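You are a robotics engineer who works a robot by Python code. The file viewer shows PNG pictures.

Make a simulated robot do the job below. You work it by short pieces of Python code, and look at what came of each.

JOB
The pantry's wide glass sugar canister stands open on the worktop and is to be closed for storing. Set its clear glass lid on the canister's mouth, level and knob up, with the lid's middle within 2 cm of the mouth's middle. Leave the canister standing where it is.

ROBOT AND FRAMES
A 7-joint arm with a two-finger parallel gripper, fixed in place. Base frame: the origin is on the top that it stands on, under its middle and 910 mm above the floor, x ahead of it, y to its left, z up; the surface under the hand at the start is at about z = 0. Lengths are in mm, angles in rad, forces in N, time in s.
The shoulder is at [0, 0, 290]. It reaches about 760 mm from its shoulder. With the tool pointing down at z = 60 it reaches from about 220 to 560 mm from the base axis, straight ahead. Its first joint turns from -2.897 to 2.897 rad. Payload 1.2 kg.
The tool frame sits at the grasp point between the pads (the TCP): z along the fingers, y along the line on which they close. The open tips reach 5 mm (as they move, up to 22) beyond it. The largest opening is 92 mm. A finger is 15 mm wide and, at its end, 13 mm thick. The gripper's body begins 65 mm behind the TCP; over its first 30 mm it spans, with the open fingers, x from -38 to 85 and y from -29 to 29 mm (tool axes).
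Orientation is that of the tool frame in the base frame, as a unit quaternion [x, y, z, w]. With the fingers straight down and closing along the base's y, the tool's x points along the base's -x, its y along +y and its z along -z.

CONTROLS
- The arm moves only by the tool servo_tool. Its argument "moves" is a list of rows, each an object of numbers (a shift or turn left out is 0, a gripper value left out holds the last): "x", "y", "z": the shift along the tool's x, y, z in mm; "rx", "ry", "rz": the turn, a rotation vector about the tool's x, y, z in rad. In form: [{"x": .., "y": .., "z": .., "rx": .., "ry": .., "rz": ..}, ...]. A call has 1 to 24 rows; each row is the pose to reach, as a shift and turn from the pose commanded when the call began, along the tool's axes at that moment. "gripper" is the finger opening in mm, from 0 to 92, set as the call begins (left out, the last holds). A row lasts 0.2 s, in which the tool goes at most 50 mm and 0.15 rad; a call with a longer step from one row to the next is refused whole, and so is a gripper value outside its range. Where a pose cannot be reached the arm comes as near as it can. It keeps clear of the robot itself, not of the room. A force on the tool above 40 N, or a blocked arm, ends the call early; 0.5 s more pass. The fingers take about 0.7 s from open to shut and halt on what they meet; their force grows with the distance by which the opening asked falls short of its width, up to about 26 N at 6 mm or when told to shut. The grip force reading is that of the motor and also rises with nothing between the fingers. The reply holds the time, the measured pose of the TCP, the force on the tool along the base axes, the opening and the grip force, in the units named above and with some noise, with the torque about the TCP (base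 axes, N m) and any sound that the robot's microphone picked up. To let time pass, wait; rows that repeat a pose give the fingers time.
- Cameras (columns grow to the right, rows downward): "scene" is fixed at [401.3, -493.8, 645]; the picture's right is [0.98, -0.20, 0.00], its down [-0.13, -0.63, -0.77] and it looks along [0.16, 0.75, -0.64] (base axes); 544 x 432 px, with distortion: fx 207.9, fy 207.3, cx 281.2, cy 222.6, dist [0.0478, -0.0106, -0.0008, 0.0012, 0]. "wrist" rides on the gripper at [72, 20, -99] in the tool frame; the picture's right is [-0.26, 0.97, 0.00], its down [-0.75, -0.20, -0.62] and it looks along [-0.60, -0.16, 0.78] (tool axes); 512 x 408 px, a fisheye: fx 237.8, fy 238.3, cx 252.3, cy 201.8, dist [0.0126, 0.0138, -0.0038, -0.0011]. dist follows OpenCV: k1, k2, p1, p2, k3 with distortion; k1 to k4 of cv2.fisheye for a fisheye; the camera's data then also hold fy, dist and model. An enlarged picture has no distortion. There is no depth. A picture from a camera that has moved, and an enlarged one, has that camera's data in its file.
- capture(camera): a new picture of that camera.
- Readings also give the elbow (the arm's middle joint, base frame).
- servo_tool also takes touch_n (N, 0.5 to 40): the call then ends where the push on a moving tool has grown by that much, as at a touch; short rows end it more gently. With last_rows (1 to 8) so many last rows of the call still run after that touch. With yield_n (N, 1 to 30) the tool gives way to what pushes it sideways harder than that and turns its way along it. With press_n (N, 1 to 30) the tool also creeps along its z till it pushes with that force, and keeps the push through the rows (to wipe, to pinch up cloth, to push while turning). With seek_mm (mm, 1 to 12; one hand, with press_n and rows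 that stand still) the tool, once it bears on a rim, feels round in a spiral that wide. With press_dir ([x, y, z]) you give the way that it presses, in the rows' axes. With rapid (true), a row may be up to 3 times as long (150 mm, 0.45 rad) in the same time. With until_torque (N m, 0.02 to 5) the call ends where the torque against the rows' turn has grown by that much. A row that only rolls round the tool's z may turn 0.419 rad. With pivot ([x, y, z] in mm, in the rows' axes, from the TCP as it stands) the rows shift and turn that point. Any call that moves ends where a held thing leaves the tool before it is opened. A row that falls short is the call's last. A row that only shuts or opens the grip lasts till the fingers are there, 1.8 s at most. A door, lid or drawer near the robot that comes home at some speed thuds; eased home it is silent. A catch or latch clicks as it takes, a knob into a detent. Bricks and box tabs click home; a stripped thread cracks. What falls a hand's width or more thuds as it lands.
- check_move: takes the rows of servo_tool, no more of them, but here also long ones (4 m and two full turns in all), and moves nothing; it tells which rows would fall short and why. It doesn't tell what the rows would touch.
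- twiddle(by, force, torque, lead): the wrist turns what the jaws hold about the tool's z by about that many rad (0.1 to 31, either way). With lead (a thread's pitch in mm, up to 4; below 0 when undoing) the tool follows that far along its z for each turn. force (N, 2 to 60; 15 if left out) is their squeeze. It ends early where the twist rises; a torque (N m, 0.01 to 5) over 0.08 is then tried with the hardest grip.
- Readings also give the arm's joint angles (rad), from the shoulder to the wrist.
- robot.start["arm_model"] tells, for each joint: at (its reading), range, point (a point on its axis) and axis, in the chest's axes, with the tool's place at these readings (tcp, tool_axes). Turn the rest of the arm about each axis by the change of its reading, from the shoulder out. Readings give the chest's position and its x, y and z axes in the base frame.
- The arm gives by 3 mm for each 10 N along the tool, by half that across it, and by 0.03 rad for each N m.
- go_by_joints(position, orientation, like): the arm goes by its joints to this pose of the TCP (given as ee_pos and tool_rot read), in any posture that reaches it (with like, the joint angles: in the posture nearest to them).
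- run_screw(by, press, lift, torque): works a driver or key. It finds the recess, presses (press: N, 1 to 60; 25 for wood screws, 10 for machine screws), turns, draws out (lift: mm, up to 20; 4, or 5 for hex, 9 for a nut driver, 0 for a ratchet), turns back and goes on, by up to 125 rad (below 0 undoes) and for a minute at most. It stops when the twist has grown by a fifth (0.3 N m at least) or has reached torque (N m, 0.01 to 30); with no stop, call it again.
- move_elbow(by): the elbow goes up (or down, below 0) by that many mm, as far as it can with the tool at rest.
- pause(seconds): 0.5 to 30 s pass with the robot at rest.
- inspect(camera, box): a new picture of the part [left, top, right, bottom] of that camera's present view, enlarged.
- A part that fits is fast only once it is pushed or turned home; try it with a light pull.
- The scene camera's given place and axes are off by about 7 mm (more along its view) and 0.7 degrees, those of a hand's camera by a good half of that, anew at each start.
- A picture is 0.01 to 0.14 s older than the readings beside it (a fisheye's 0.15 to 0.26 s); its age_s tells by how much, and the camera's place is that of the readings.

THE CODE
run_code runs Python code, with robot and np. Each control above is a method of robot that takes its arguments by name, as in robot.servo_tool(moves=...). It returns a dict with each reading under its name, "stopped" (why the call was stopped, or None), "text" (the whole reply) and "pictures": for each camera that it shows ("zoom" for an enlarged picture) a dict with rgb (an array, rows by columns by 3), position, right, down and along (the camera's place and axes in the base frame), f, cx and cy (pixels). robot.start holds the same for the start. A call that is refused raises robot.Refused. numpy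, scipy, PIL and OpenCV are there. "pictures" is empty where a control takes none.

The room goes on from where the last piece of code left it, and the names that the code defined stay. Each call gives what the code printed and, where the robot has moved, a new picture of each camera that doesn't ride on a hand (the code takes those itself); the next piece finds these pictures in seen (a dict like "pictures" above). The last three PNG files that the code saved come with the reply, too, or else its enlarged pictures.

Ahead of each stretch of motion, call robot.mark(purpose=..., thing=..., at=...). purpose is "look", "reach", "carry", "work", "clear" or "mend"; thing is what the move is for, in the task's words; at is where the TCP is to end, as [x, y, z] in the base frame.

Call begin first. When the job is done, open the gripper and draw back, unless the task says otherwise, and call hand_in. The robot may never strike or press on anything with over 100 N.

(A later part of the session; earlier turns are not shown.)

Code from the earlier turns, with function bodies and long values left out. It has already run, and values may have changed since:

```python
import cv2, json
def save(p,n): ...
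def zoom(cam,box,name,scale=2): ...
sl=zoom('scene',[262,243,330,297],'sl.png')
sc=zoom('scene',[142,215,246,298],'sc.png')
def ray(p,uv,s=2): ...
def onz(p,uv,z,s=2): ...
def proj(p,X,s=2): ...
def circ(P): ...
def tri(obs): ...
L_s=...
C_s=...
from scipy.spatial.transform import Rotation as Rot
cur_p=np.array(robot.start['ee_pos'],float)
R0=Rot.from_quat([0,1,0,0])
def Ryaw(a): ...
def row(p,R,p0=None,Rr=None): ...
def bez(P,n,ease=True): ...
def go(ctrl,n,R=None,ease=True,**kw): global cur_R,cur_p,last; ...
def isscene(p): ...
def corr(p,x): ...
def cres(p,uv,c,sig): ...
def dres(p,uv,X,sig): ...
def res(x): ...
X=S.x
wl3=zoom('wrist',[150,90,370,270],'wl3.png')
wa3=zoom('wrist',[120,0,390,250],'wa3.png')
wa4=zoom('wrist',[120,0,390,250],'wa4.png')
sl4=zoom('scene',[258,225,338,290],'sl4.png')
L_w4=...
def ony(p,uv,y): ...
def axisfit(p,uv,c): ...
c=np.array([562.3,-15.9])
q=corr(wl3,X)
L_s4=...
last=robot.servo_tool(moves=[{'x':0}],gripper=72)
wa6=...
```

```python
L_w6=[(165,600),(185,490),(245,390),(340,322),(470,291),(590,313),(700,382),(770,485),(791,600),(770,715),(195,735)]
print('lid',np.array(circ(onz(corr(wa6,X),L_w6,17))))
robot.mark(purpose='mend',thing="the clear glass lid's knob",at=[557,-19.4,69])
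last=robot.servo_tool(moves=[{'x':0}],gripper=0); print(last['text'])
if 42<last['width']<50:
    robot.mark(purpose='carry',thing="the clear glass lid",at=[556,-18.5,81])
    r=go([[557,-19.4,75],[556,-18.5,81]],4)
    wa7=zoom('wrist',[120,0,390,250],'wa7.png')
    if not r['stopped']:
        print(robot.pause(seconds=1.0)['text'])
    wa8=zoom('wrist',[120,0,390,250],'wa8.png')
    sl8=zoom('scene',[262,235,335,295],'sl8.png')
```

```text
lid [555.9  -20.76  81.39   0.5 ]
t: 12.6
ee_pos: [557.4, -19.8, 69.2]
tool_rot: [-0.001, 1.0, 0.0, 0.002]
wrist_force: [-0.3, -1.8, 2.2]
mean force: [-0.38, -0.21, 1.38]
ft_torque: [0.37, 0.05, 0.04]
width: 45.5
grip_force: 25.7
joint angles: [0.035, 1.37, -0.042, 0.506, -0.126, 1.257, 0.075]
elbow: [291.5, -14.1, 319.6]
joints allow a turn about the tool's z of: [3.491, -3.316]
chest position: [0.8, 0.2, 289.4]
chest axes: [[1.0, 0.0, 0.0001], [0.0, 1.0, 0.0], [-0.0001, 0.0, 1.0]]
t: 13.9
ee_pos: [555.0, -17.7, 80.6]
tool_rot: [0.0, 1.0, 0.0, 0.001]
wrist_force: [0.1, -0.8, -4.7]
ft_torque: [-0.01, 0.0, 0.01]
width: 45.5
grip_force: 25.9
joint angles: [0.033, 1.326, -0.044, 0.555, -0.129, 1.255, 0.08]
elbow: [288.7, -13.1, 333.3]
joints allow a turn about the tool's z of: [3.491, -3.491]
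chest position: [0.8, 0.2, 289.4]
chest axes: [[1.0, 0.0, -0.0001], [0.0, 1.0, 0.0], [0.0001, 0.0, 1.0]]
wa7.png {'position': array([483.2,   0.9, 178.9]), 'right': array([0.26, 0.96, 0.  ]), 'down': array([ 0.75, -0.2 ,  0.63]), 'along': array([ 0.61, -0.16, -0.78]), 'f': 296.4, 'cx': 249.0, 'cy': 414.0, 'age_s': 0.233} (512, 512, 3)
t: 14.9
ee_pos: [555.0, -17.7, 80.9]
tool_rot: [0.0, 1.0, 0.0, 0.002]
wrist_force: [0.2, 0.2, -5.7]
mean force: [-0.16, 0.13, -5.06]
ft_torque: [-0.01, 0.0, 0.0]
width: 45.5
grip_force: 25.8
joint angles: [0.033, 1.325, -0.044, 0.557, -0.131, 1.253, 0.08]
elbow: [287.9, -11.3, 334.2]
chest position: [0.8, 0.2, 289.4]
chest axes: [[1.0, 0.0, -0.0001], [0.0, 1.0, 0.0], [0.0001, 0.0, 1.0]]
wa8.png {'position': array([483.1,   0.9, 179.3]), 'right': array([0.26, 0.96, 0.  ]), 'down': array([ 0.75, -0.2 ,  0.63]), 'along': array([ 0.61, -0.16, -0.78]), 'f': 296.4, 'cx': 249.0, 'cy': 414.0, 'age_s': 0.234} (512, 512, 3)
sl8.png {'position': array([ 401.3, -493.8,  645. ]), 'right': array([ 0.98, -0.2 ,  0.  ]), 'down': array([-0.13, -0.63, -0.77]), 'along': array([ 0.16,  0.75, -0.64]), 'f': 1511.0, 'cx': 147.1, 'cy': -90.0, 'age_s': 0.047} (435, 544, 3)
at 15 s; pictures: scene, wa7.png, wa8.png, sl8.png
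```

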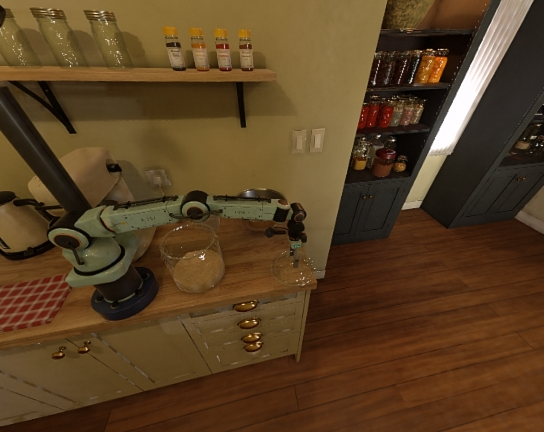

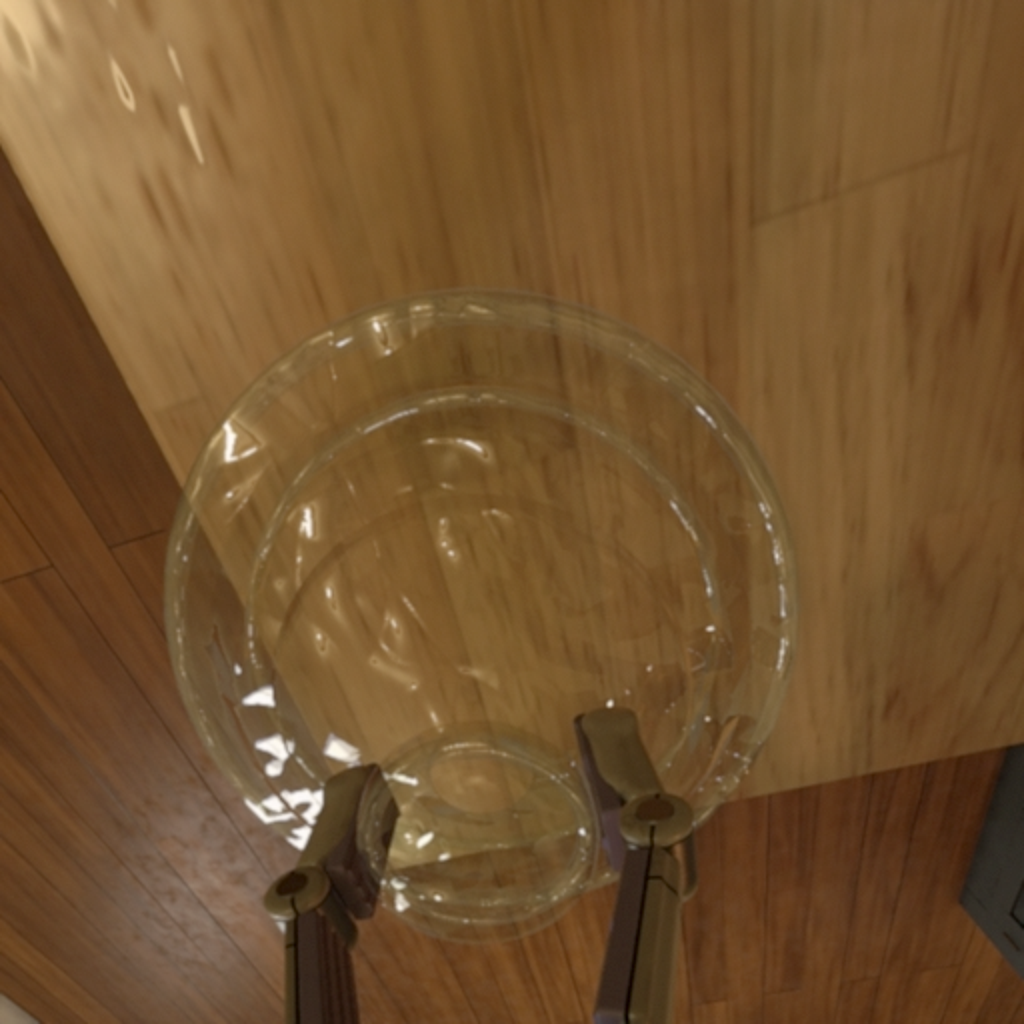

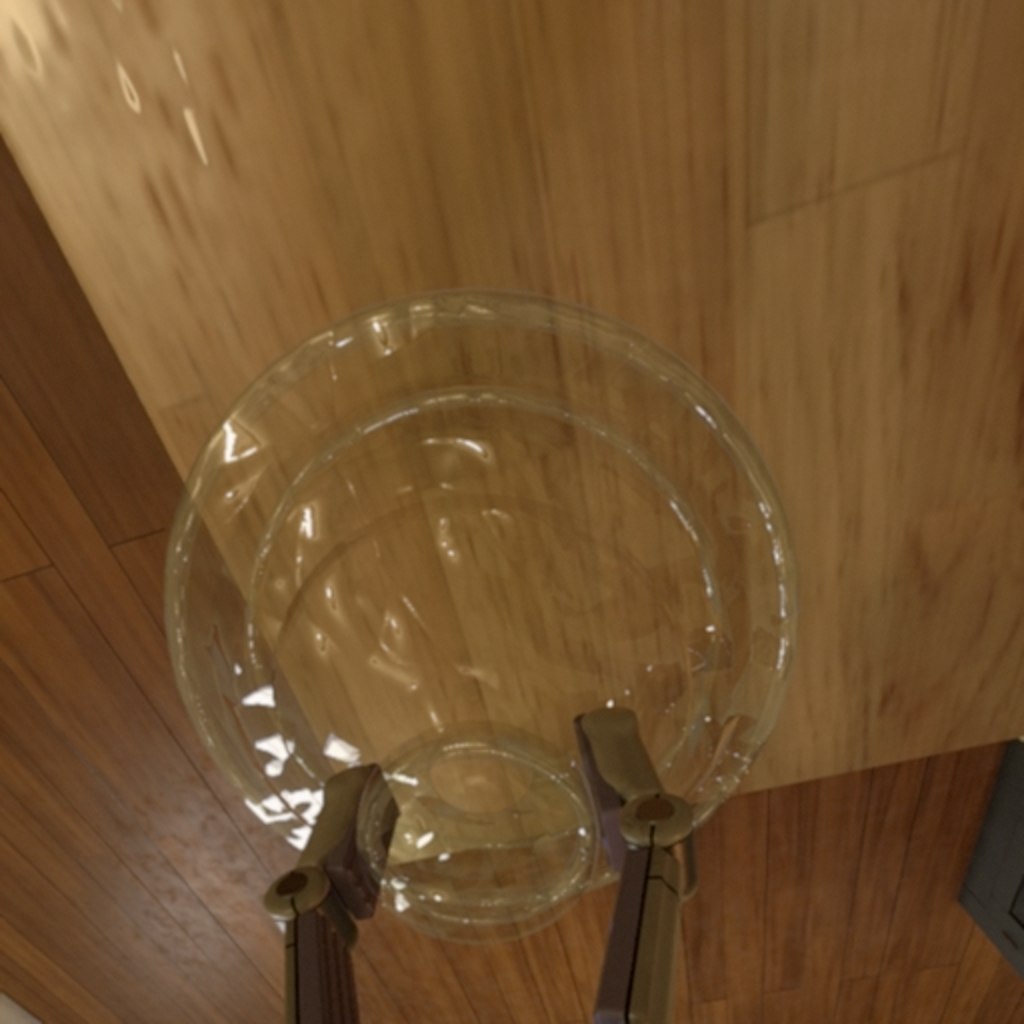

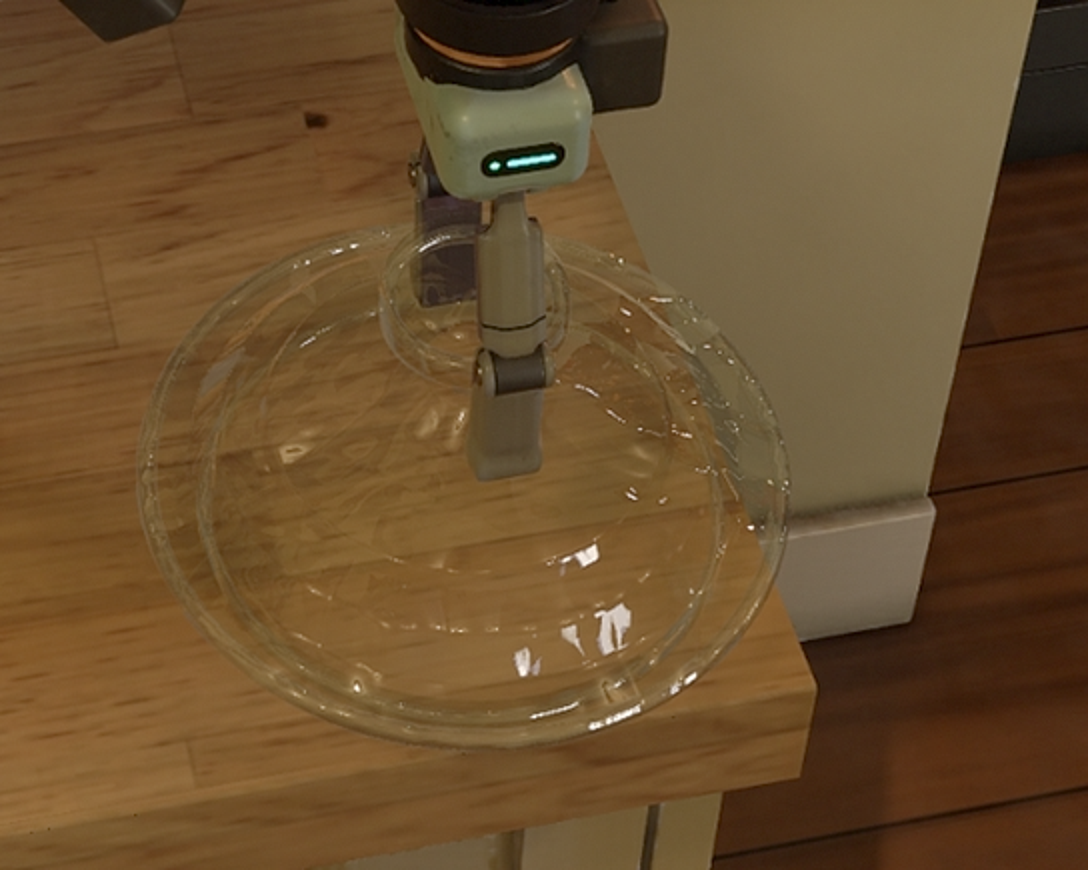

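```python
robot.mark(purpose='carry',thing="the clear glass lid",at=[475,10,135])
r=go([[520,0,88],[490,8,105],[475,10,135]],9)
wa9=zoom('wrist',[120,0,390,250],'wa9.png')
```

```text
t: 17.2
ee_pos: [473.8, 13.5, 135.6]
tool_rot: [0.0, 1.0, 0.0, 0.001]
wrist_force: [-0.5, -0.4, -5.8]
ft_torque: [0.01, -0.03, -0.01]
width: 45.5
grip_force: 26.2
joint angles: [-0.073, 0.84, -0.099, 1.34, -0.126, 0.955, 0.11]
elbow: [234.9, 16.2, 462.3]
joints allow a turn about the tool's z of: [3.84, -3.84]
chest position: [0.8, 0.2, 289.4]
chest axes: [[1.0, 0.0, -0.0001], [0.0, 1.0, 0.0], [0.0001, 0.0, 1.0]]
wa9.png {'position': array([402.8,  31. , 233.4]), 'right': array([ 0.26,  0.97, -0.  ]), 'down': array([ 0.75, -0.2 ,  0.63]), 'along': array([ 0.61, -0.17, -0.78]), 'f': 296.4, 'cx': 249.0, 'cy': 414.0, 'age_s': 0.237} (512, 512, 3)
at 17 s; pictures: scene, wa9.png
```

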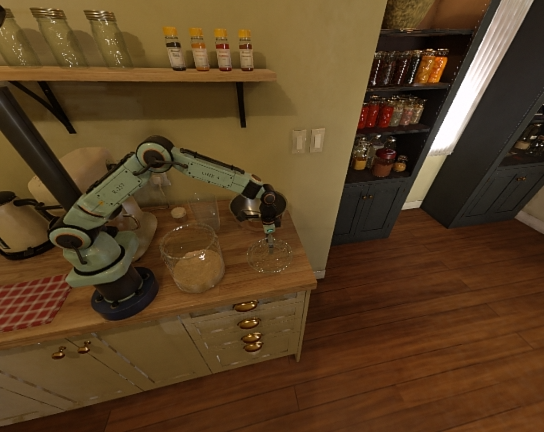

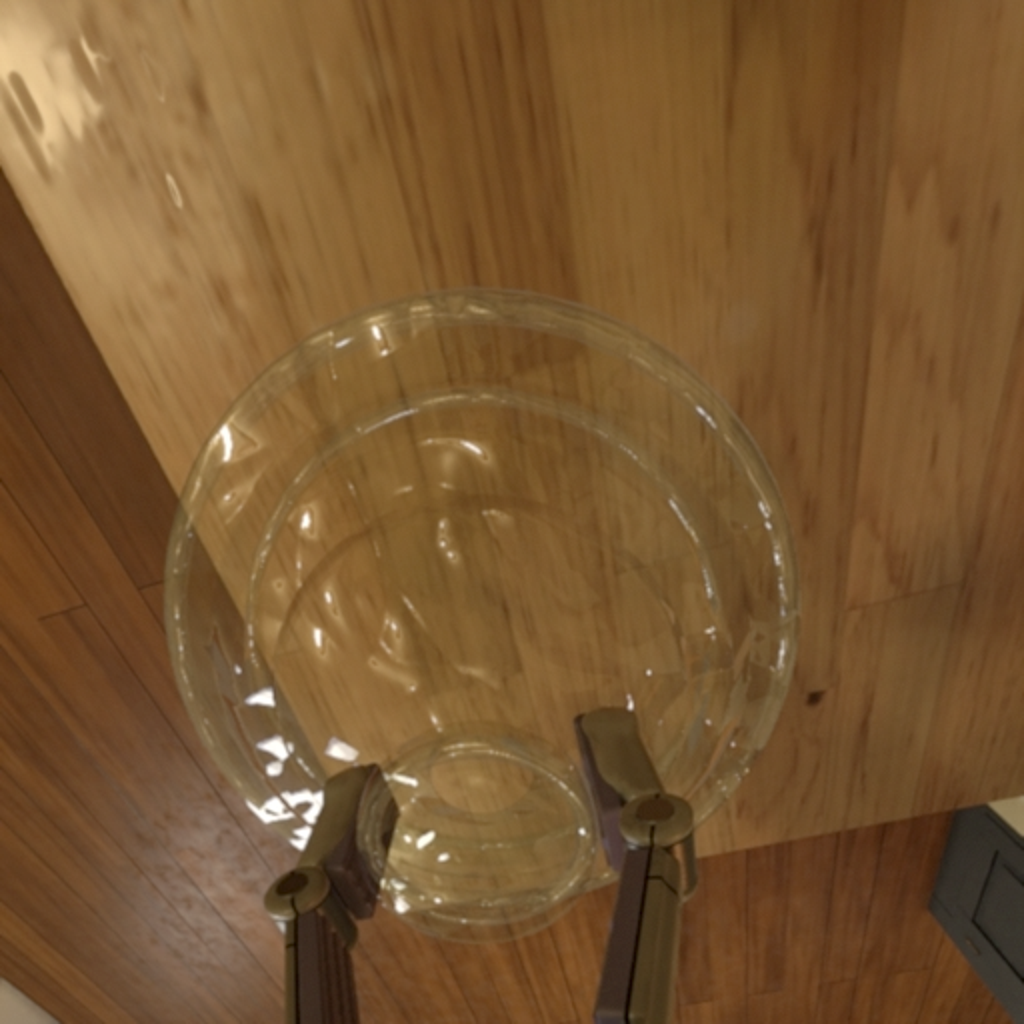

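```python
ctrl=[[445,17,290],[430,22,305],[221,43,272]]
P,_=bez([cur_p]+ctrl,80,False)
d=np.hypot(P[:,0]-221,P[:,1]-43); clr=(P[d<185,2]-69-180).min(); print('clearance',clr)
if clr>12:
    robot.mark(purpose='carry',thing="the clear glass lid",at=[221,43,272])
    r=go(ctrl,18)
    wa10=zoom('wrist',[120,0,390,250],'wa10.png')
    sc10=zoom('scene',[132,185,256,298],'sc10.png')
```

```text
clearance 23.0
t: 21.1
ee_pos: [222.1, 46.3, 271.4]
tool_rot: [0.0, 1.0, 0.0, 0.002]
wrist_force: [0.0, 0.0, -5.9]
ft_torque: [-0.04, 0.0, 0.01]
width: 45.5
grip_force: 25.3
joint angles: [-0.265, -0.176, -0.045, 2.29, 0.021, 1.023, 0.201]
elbow: [-20.7, -6.5, 581.2]
joints allow a turn about the tool's z of: [2.793, -3.142]
chest position: [0.8, 0.2, 289.4]
chest axes: [[1.0, 0.0, 0.0], [0.0, 1.0, 0.0], [0.0, 0.0, 1.0]]
wa10.png {'position': array([148.8,  64.1, 369.1]), 'right': array([ 0.26,  0.97, -0.  ]), 'down': array([ 0.75, -0.2 ,  0.63]), 'along': array([ 0.61, -0.17, -0.78]), 'f': 296.4, 'cx': 249.0, 'cy': 414.0, 'age_s': 0.259} (512, 512, 3)
sc10.png {'position': array([ 401.3, -493.8,  645. ]), 'right': array([ 0.98, -0.2 ,  0.  ]), 'down': array([-0.13, -0.63, -0.77]), 'along': array([ 0.16,  0.75, -0.64]), 'f': 802.2, 'cx': 602.7, 'cy': 144.9, 'age_s': 0.038} (435, 544, 3)
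at 21 s; pictures: scene, wa10.png, sc10.png
```

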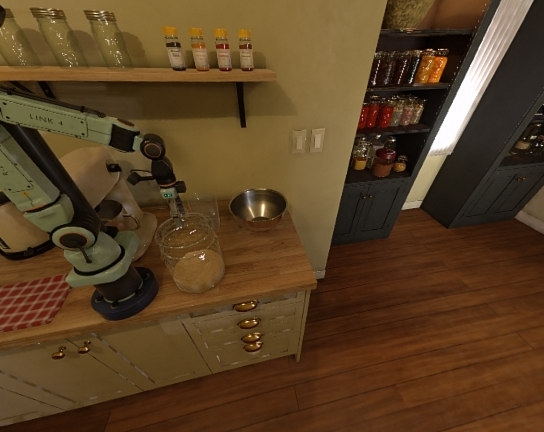

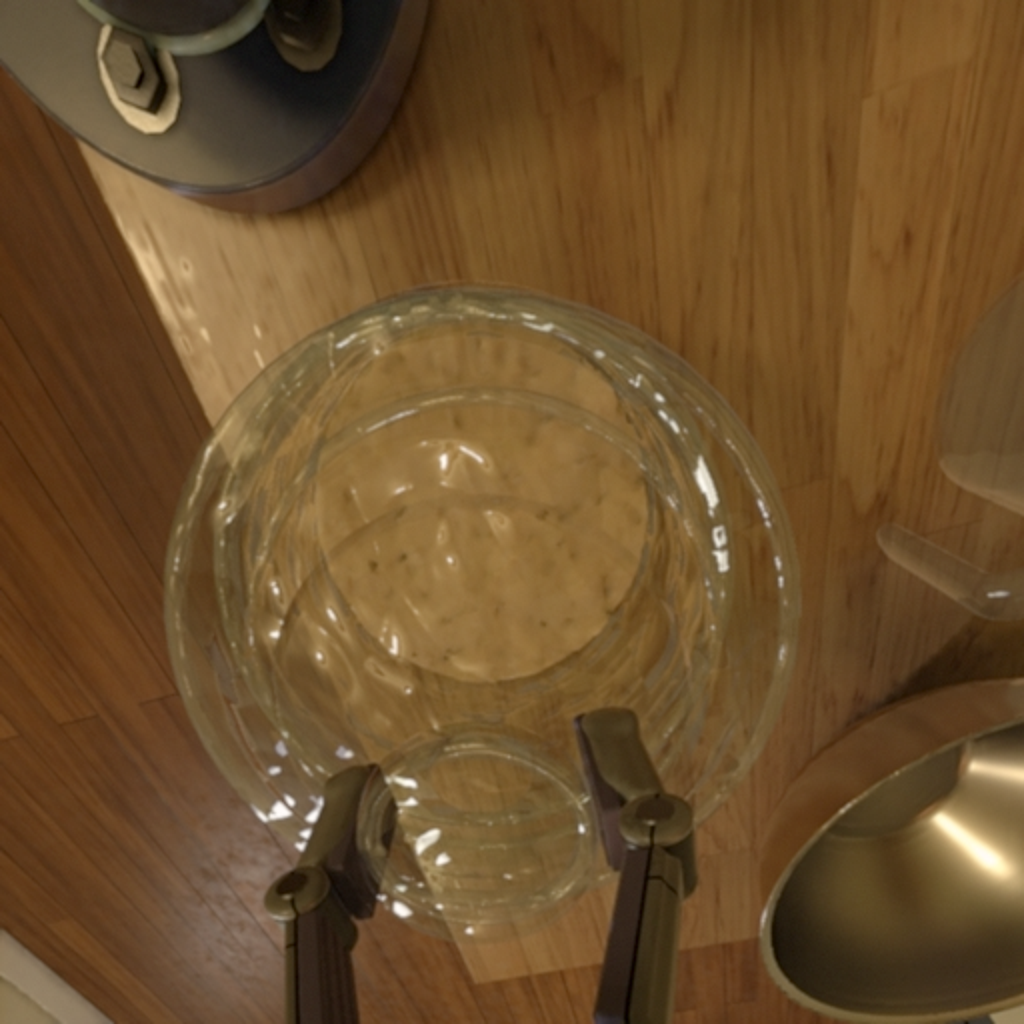

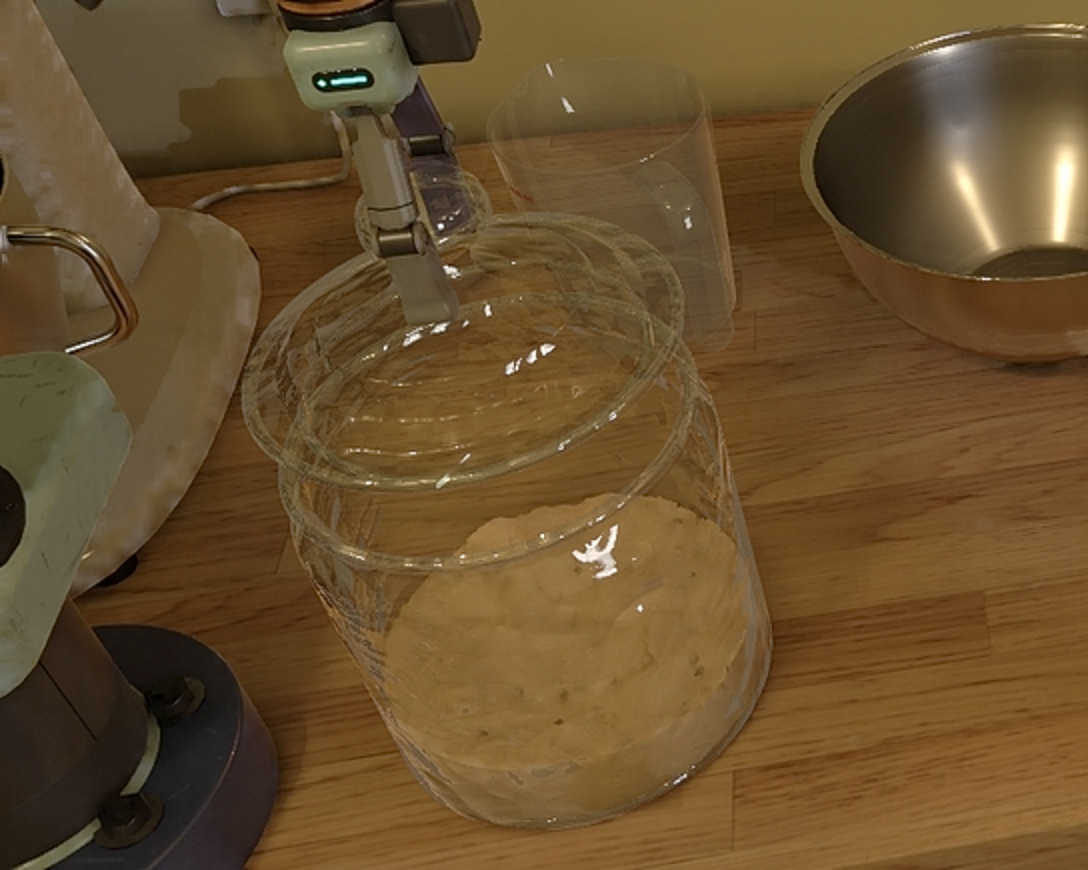

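```python
L_w10=[(164,600),(184,490),(243,390),(340,320),(470,288),(590,309),(700,375),(775,480),(801,600),(780,715),(195,735)]
C_w10=[(214,570),(222,490),(255,400),(320,332),(440,285),(540,298),(640,355),(705,445),(733,560),(718,655),(240,685)]
L_s10=[(242,398),(262,335),(320,278),(530,211),(600,218),(660,248),(685,305),(672,360),(620,420),(540,463),(410,492),(320,484),(265,452)]
q=corr(wa10,X)
for z in (217,219.5,222): print('lid',z,np.array(circ(onz(q,L_w10,z))),np.array(circ(onz(corr(sc10,X),L_s10,z))))
print('can',np.array(circ(onz(q,C_w10,175.5))),np.array(circ(onz(corr(sc,X),C_s,175.5))))
def overlay(p,name,circles,out):
    im=cv2.imread(name); a=np.linspace(0,2*np.pi,60,endpoint=False)
    for c,col in circles:
        for u in proj(corr(p,X),np.c_[c[0]+c[3]*np.cos(a),c[1]+c[3]*np.sin(a),np.full(60,c[2])]): cv2.circle(im,(int(u[0]),int(u[1])),2,col,-1)
    cv2.imwrite(out,im)
overlay(wa10,'wa10.png',[(X[21:25],(0,0,255))],'o.png')
```

```text
lid 217 [221.97  44.12  83.78   0.29] [221.92  46.98  84.32   0.77]
lid 219.5 [220.79  44.51  82.39   0.29] [223.    43.86  83.82   0.76]
lid 222 [219.6   44.89  81.     0.28] [224.07  40.75  83.33   0.76]
can [217.11  41.26  82.53   0.77] [220.52  43.38  82.38   0.34]
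at 21 s; pictures: o.png
```

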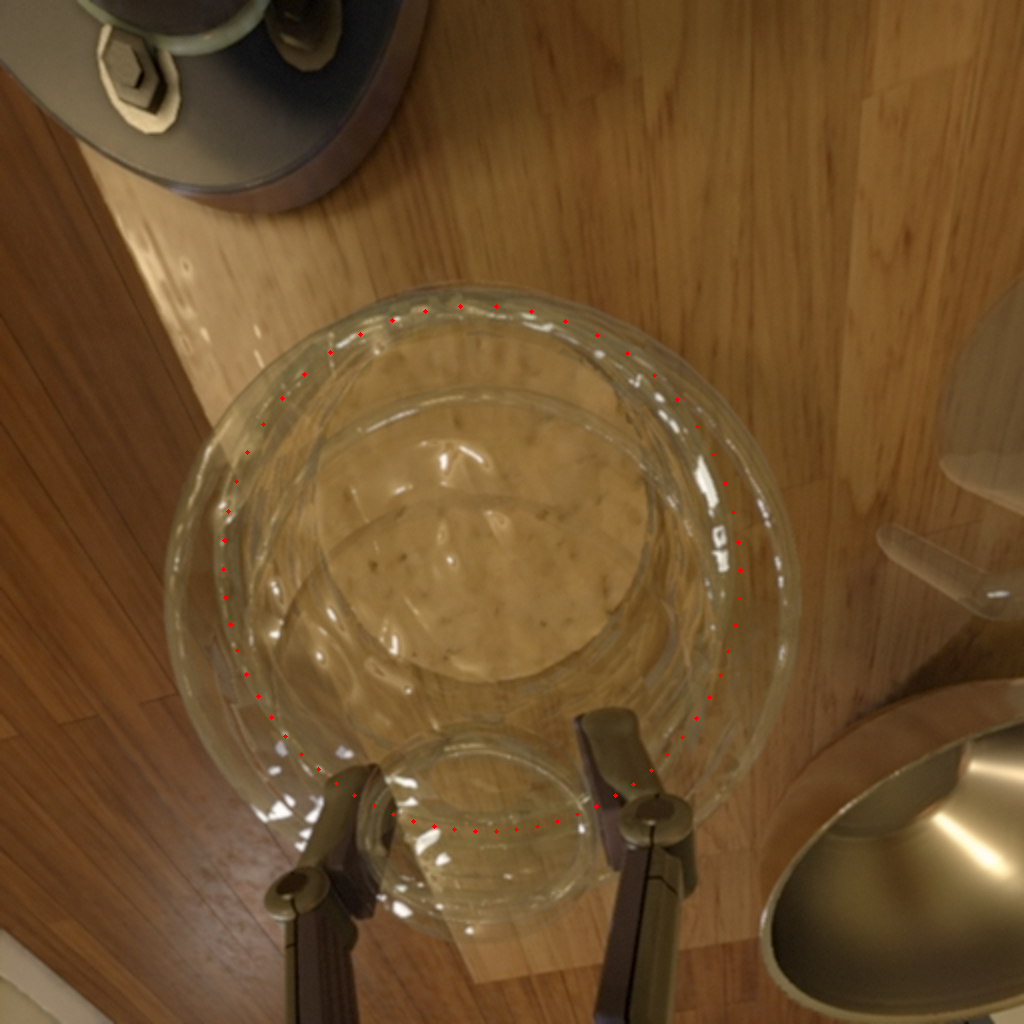

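```python
tx,ty=218.4,40.8
zs=[267,262,257,253,250,247.5,245,243,241,239.5,238,236.5,235,233.5,232,230.5,229]
rows=[row([cur_p[0]+(tx-cur_p[0])*min(1,(i+1)/3),cur_p[1]+(ty-cur_p[1])*min(1,(i+1)/3),z],R0) for i,z in enumerate(zs)]
c=robot.check_move(moves=rows)['text']; print(c)
if 'every row' in c:
    robot.mark(purpose='carry',thing="the clear glass lid",at=[219,43,235])
    last=robot.servo_tool(moves=rows,touch_n=3.5); print(last['text'])
    if last['stopped']: cur_p=np.array(last['ee_pos'],float); cur_R=Rot.from_quat(last['tool_rot'])
    else: cur_p=np.array([tx,ty,zs[-1]])
    wa11=zoom('wrist',[120,0,390,250],'wa11.png')
    sc11=zoom('scene',[132,185,256,298],'sc11.png')
```

```text
every row is in reach
t: 24.4
ee_pos: [219.1, 43.8, 237.2]
tool_rot: [0.0, 1.0, 0.0, 0.002]
wrist_force: [-1.0, 0.0, -4.8]
ft_torque: [0.01, 0.0, 0.0]
width: 45.5
grip_force: 26.3
joint angles: [-0.258, -0.122, -0.052, 2.382, 0.014, 0.876, 0.195]
elbow: [-2.7, -3.9, 582.5]
joints allow a turn about the tool's z of: [2.793, -3.142]
chest position: [0.8, 0.2, 289.4]
chest axes: [[1.0, 0.0, 0.0], [0.0, 1.0, 0.0], [0.0, 0.0, 1.0]]
stopped in row 14: the force on the tool changed by as much as was asked; the commanded pose now lies on the row's line, as far along as the tool got
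wa11.png {'position': array([147.2,  63.7, 334.6]), 'right': array([0.26, 0.97, 0.  ]), 'down': array([ 0.75, -0.2 ,  0.63]), 'along': array([ 0.61, -0.16, -0.78]), 'f': 296.4, 'cx': 249.0, 'cy': 414.0, 'age_s': 0.243} (512, 512, 3)
sc11.png {'position': array([ 401.3, -493.8,  645. ]), 'right': array([ 0.98, -0.2 ,  0.  ]), 'down': array([-0.13, -0.63, -0.77]), 'along': array([ 0.16,  0.75, -0.64]), 'f': 802.2, 'cx': 602.7, 'cy': 144.9, 'age_s': 0.022} (435, 544, 3)
at 24 s; pictures: scene, wa11.png, sc11.png
```

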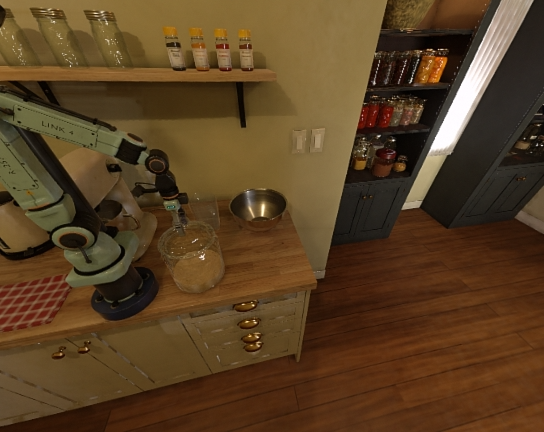

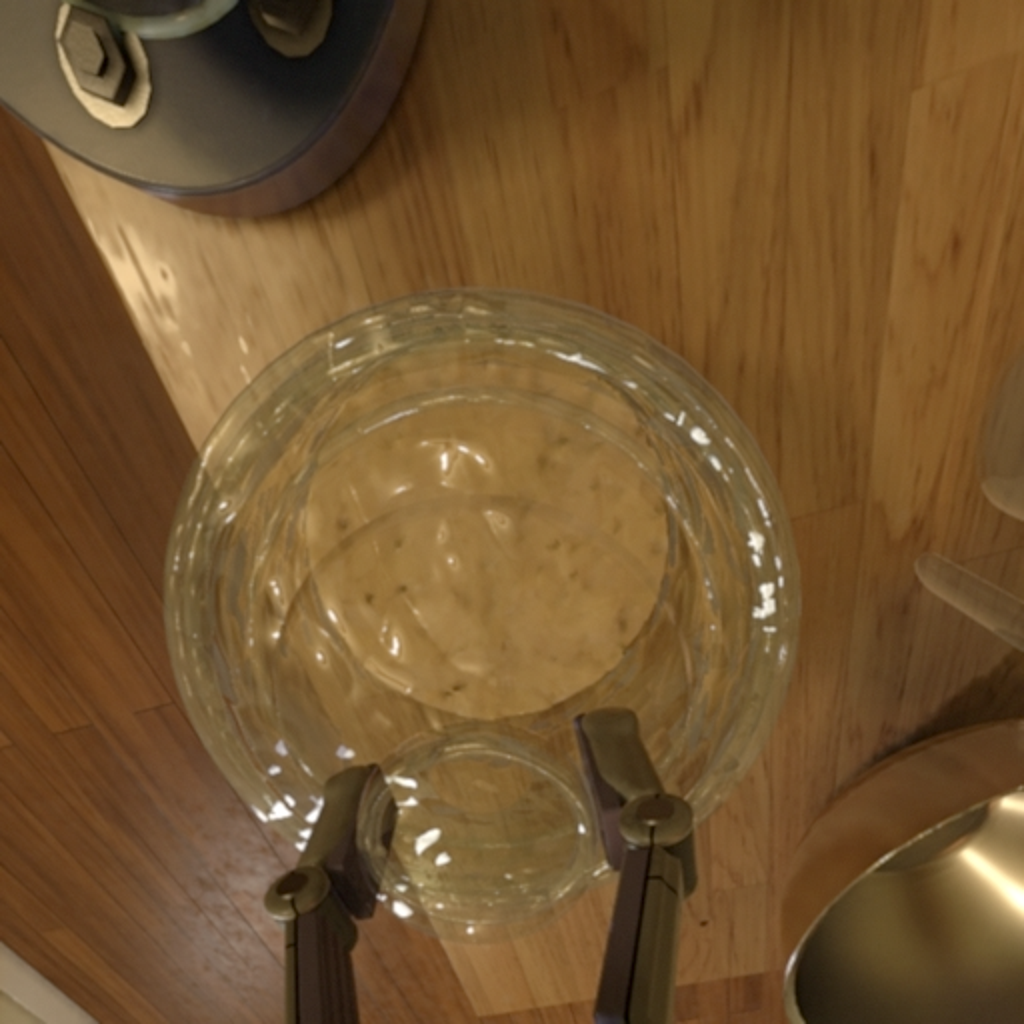

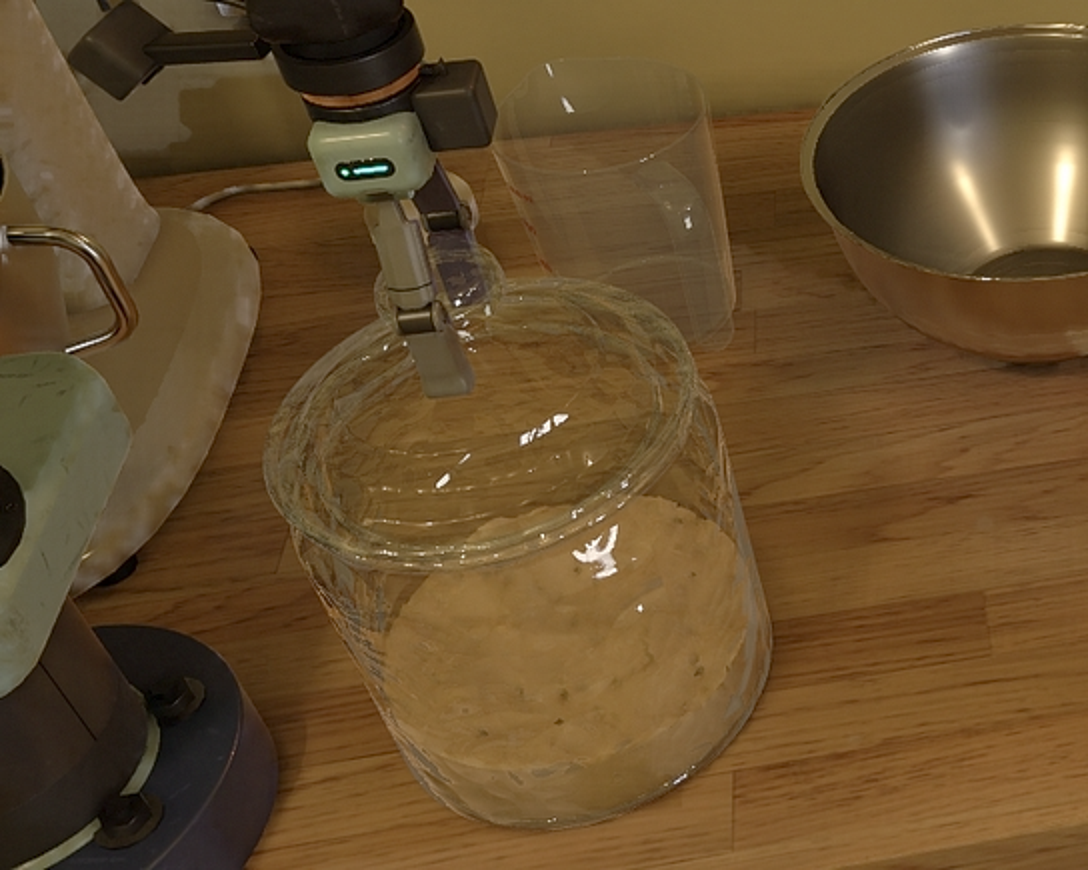

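```python
robot.mark(purpose='carry',thing="the clear glass lid",at=[219,43.8,235.7])
last=robot.servo_tool(moves=[{'z':0.8},{'z':1.6}]); print(last['text'])
cur_p=np.array([tx,ty,235.6]); cur_R=R0
```

```text
t: 25.0
ee_pos: [218.7, 43.5, 236.7]
tool_rot: [0.0, 1.0, 0.0, 0.002]
wrist_force: [-0.1, -0.2, -0.3]
ft_torque: [-0.29, -0.03, 0.05]
width: 45.5
grip_force: 25.9
joint angles: [-0.258, -0.117, -0.052, 2.381, 0.014, 0.874, 0.194]
elbow: [-5.6, -3.2, 584.2]
joints allow a turn about the tool's z of: [2.793, -3.142]
chest position: [0.8, 0.2, 289.4]
chest axes: [[1.0, 0.0, 0.0], [0.0, 1.0, 0.0], [0.0, 0.0, 1.0]]
at 25 s; pictures: scene
```

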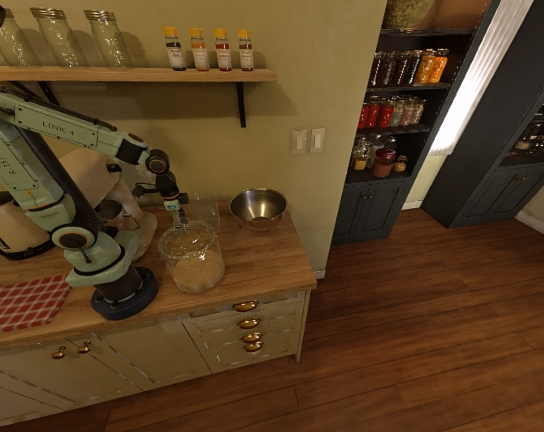

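```python
robot.mark(purpose='clear',thing="the clear glass lid",at=[235,41,390])
last=robot.servo_tool(moves=[{'x':0}],gripper=80); print(last['text'])
if last['width']>70:
    r=go([[tx,ty,310],[235,41,390]],8)
    wa12=zoom('wrist',[150,0,370,190],'wa12.png')
    sc12=zoom('scene',[142,200,246,298],'sc12.png')
```

```text
t: 26.1
ee_pos: [218.8, 43.4, 236.8]
tool_rot: [0.0, 1.0, 0.0, 0.002]
wrist_force: [0.1, -0.1, 0.5]
mean force: [-0.18, -0.2, -1.74]
ft_torque: [-0.01, -0.01, 0.0]
width: 79.4
grip_force: 0.0
joint angles: [-0.257, -0.117, -0.052, 2.379, 0.014, 0.874, 0.194]
elbow: [-5.6, -3.2, 584.2]
joints allow a turn about the tool's z of: [2.793, -3.142]
chest position: [0.8, 0.2, 289.4]
chest axes: [[1.0, 0.0, 0.0], [0.0, 1.0, 0.0], [0.0, 0.0, 1.0]]
t: 28.2
ee_pos: [233.8, 46.1, 391.5]
tool_rot: [-0.001, 1.0, 0.0, 0.001]
wrist_force: [-0.6, 0.1, 0.1]
ft_torque: [0.04, 0.03, -0.01]
width: 79.4
grip_force: 0.0
joint angles: [-0.225, -0.22, -0.014, 1.876, 0.065, 1.482, 0.147]
elbow: [-30.3, -8.6, 580.3]
joints allow a turn about the tool's z of: [3.665, -3.84]
chest position: [0.8, 0.2, 289.4]
chest axes: [[1.0, 0.0, 0.0], [0.0, 1.0, 0.0], [0.0, 0.0, 1.0]]
wa12.png {'position': array([160.4,  64.7, 487.2]), 'right': array([ 0.26,  0.97, -0.  ]), 'down': array([ 0.75, -0.2 ,  0.63]), 'along': array([ 0.61, -0.16, -0.78]), 'f': 383.7, 'cx': 234.1, 'cy': 502.8, 'age_s': 0.251} (512, 512, 3)
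sc12.png {'position': array([ 401.3, -493.8,  645. ]), 'right': array([ 0.98, -0.2 ,  0.  ]), 'down': array([-0.13, -0.63, -0.77]), 'along': array([ 0.16,  0.75, -0.64]), 'f': 925.2, 'cx': 654.3, 'cy': 100.5, 'age_s': 0.031} (435, 544, 3)
at 28 s; pictures: scene, wa12.png, sc12.png
```

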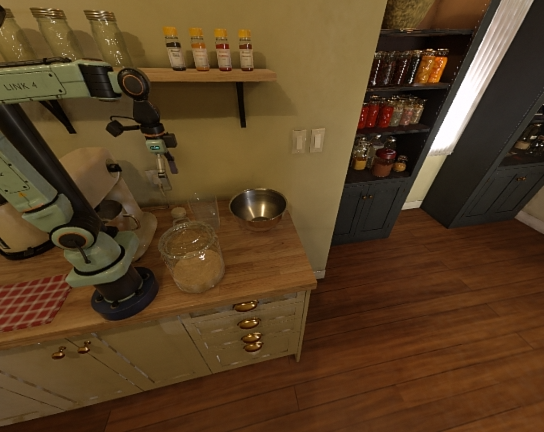

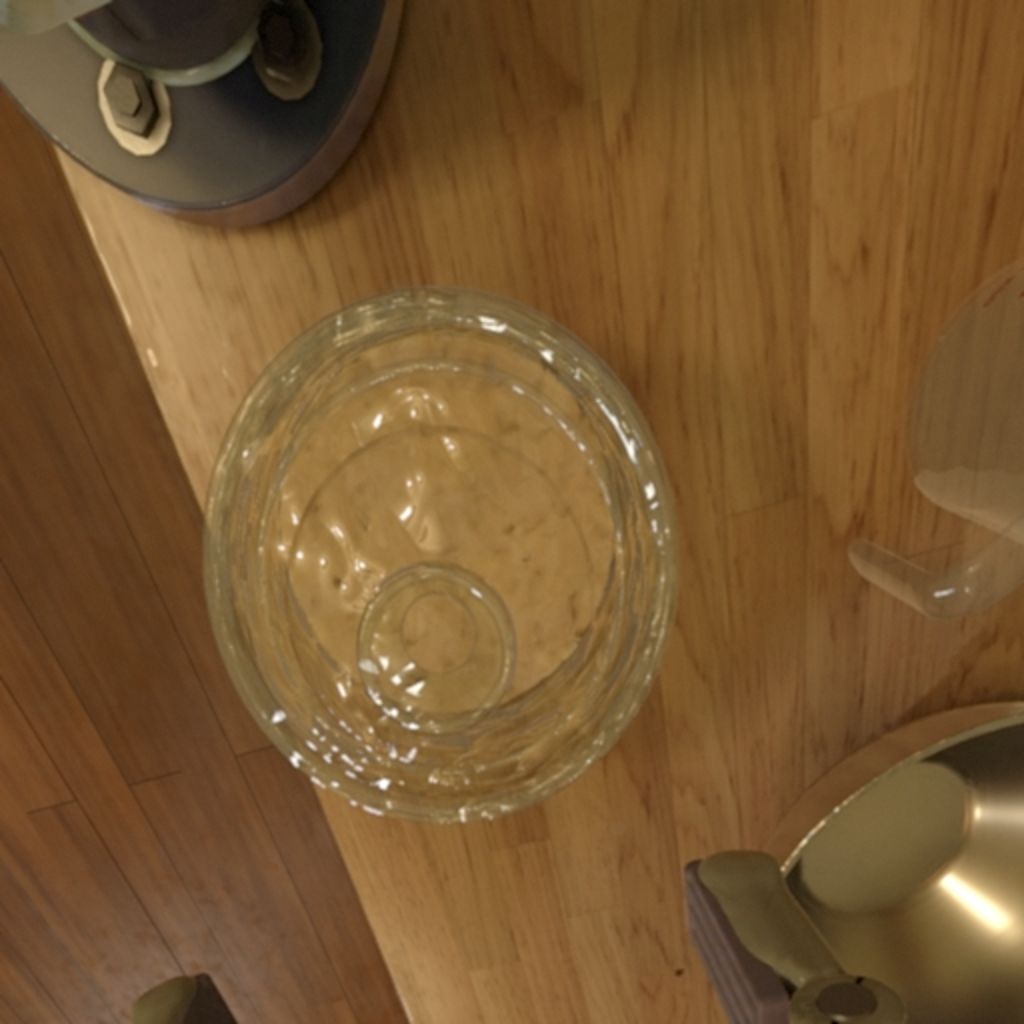

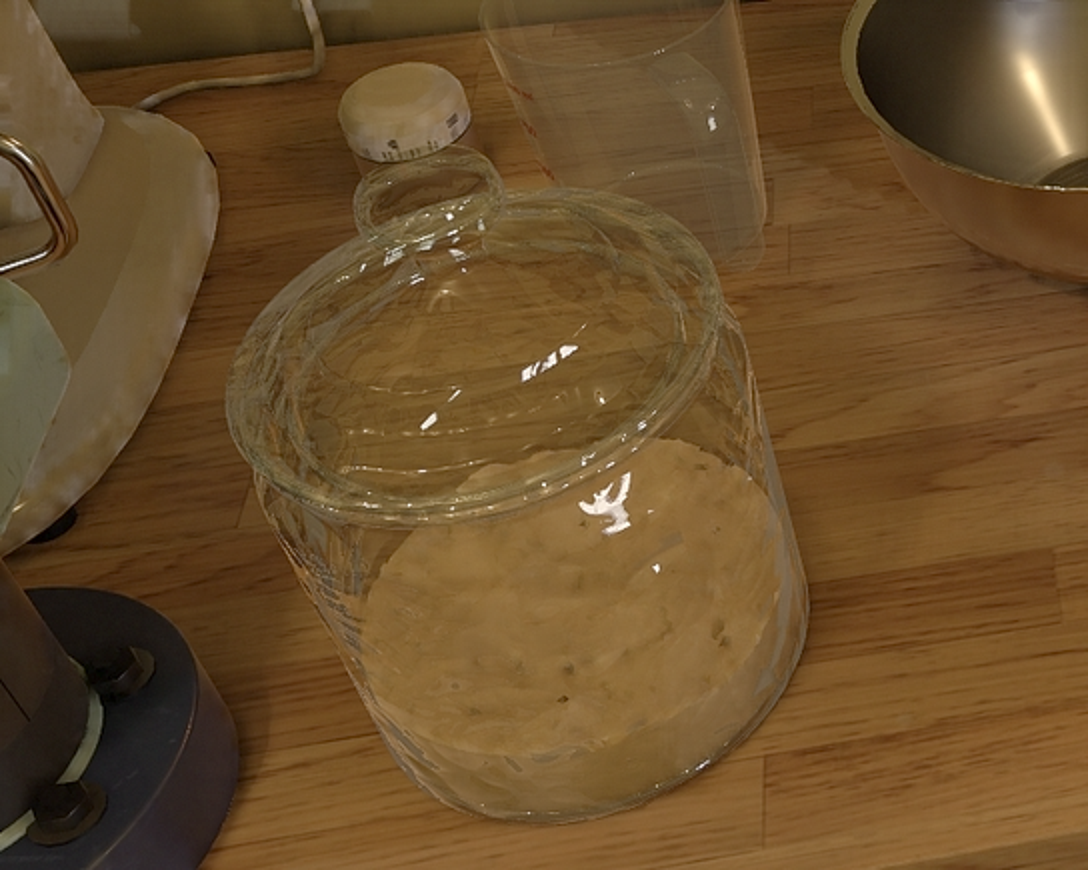

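```python
Lw=[(203,560),(215,465),(260,375),(335,312),(430,288),(530,310),(615,380),(665,470),(680,570),(660,670),(600,760),(520,810),(430,822),(340,798),(270,738),(220,650)]
Ls=[(225,400),(245,332),(310,265),(550,187),(620,195),(690,232),(722,295),(705,360),(650,420)]
print(np.array(circ(onz(corr(wa12,X),Lw,183.5))),np.array(circ(onz(corr(sc12,X),Ls,183.5))),'mouth',X[21:25])
print('knob',tri([(corr(wa12,X),(436,647)),(corr(sc12,X),(429,200))]))
print('sugar speck before/after',onz(corr(sc,X),(567,668),46),onz(corr(sc12,X),(563,699),46))
```

```text
[219.16  43.72  83.29   0.33] [219.28  43.5   83.43   0.49] mouth [220.73  43.43 175.49  82.36]
knob (array([218.1 ,  44.3 , 244.61]), [np.float64(0.8842016161456632), np.float64(0.8842016161457062)])
sugar speck before/after [[220.62 -14.65  46.  ]] [[220.47 -14.56  46.  ]]
at 28 s; pictures: none, as the robot has not moved
```

Request:
hand_in()

```text
Handed in.
```

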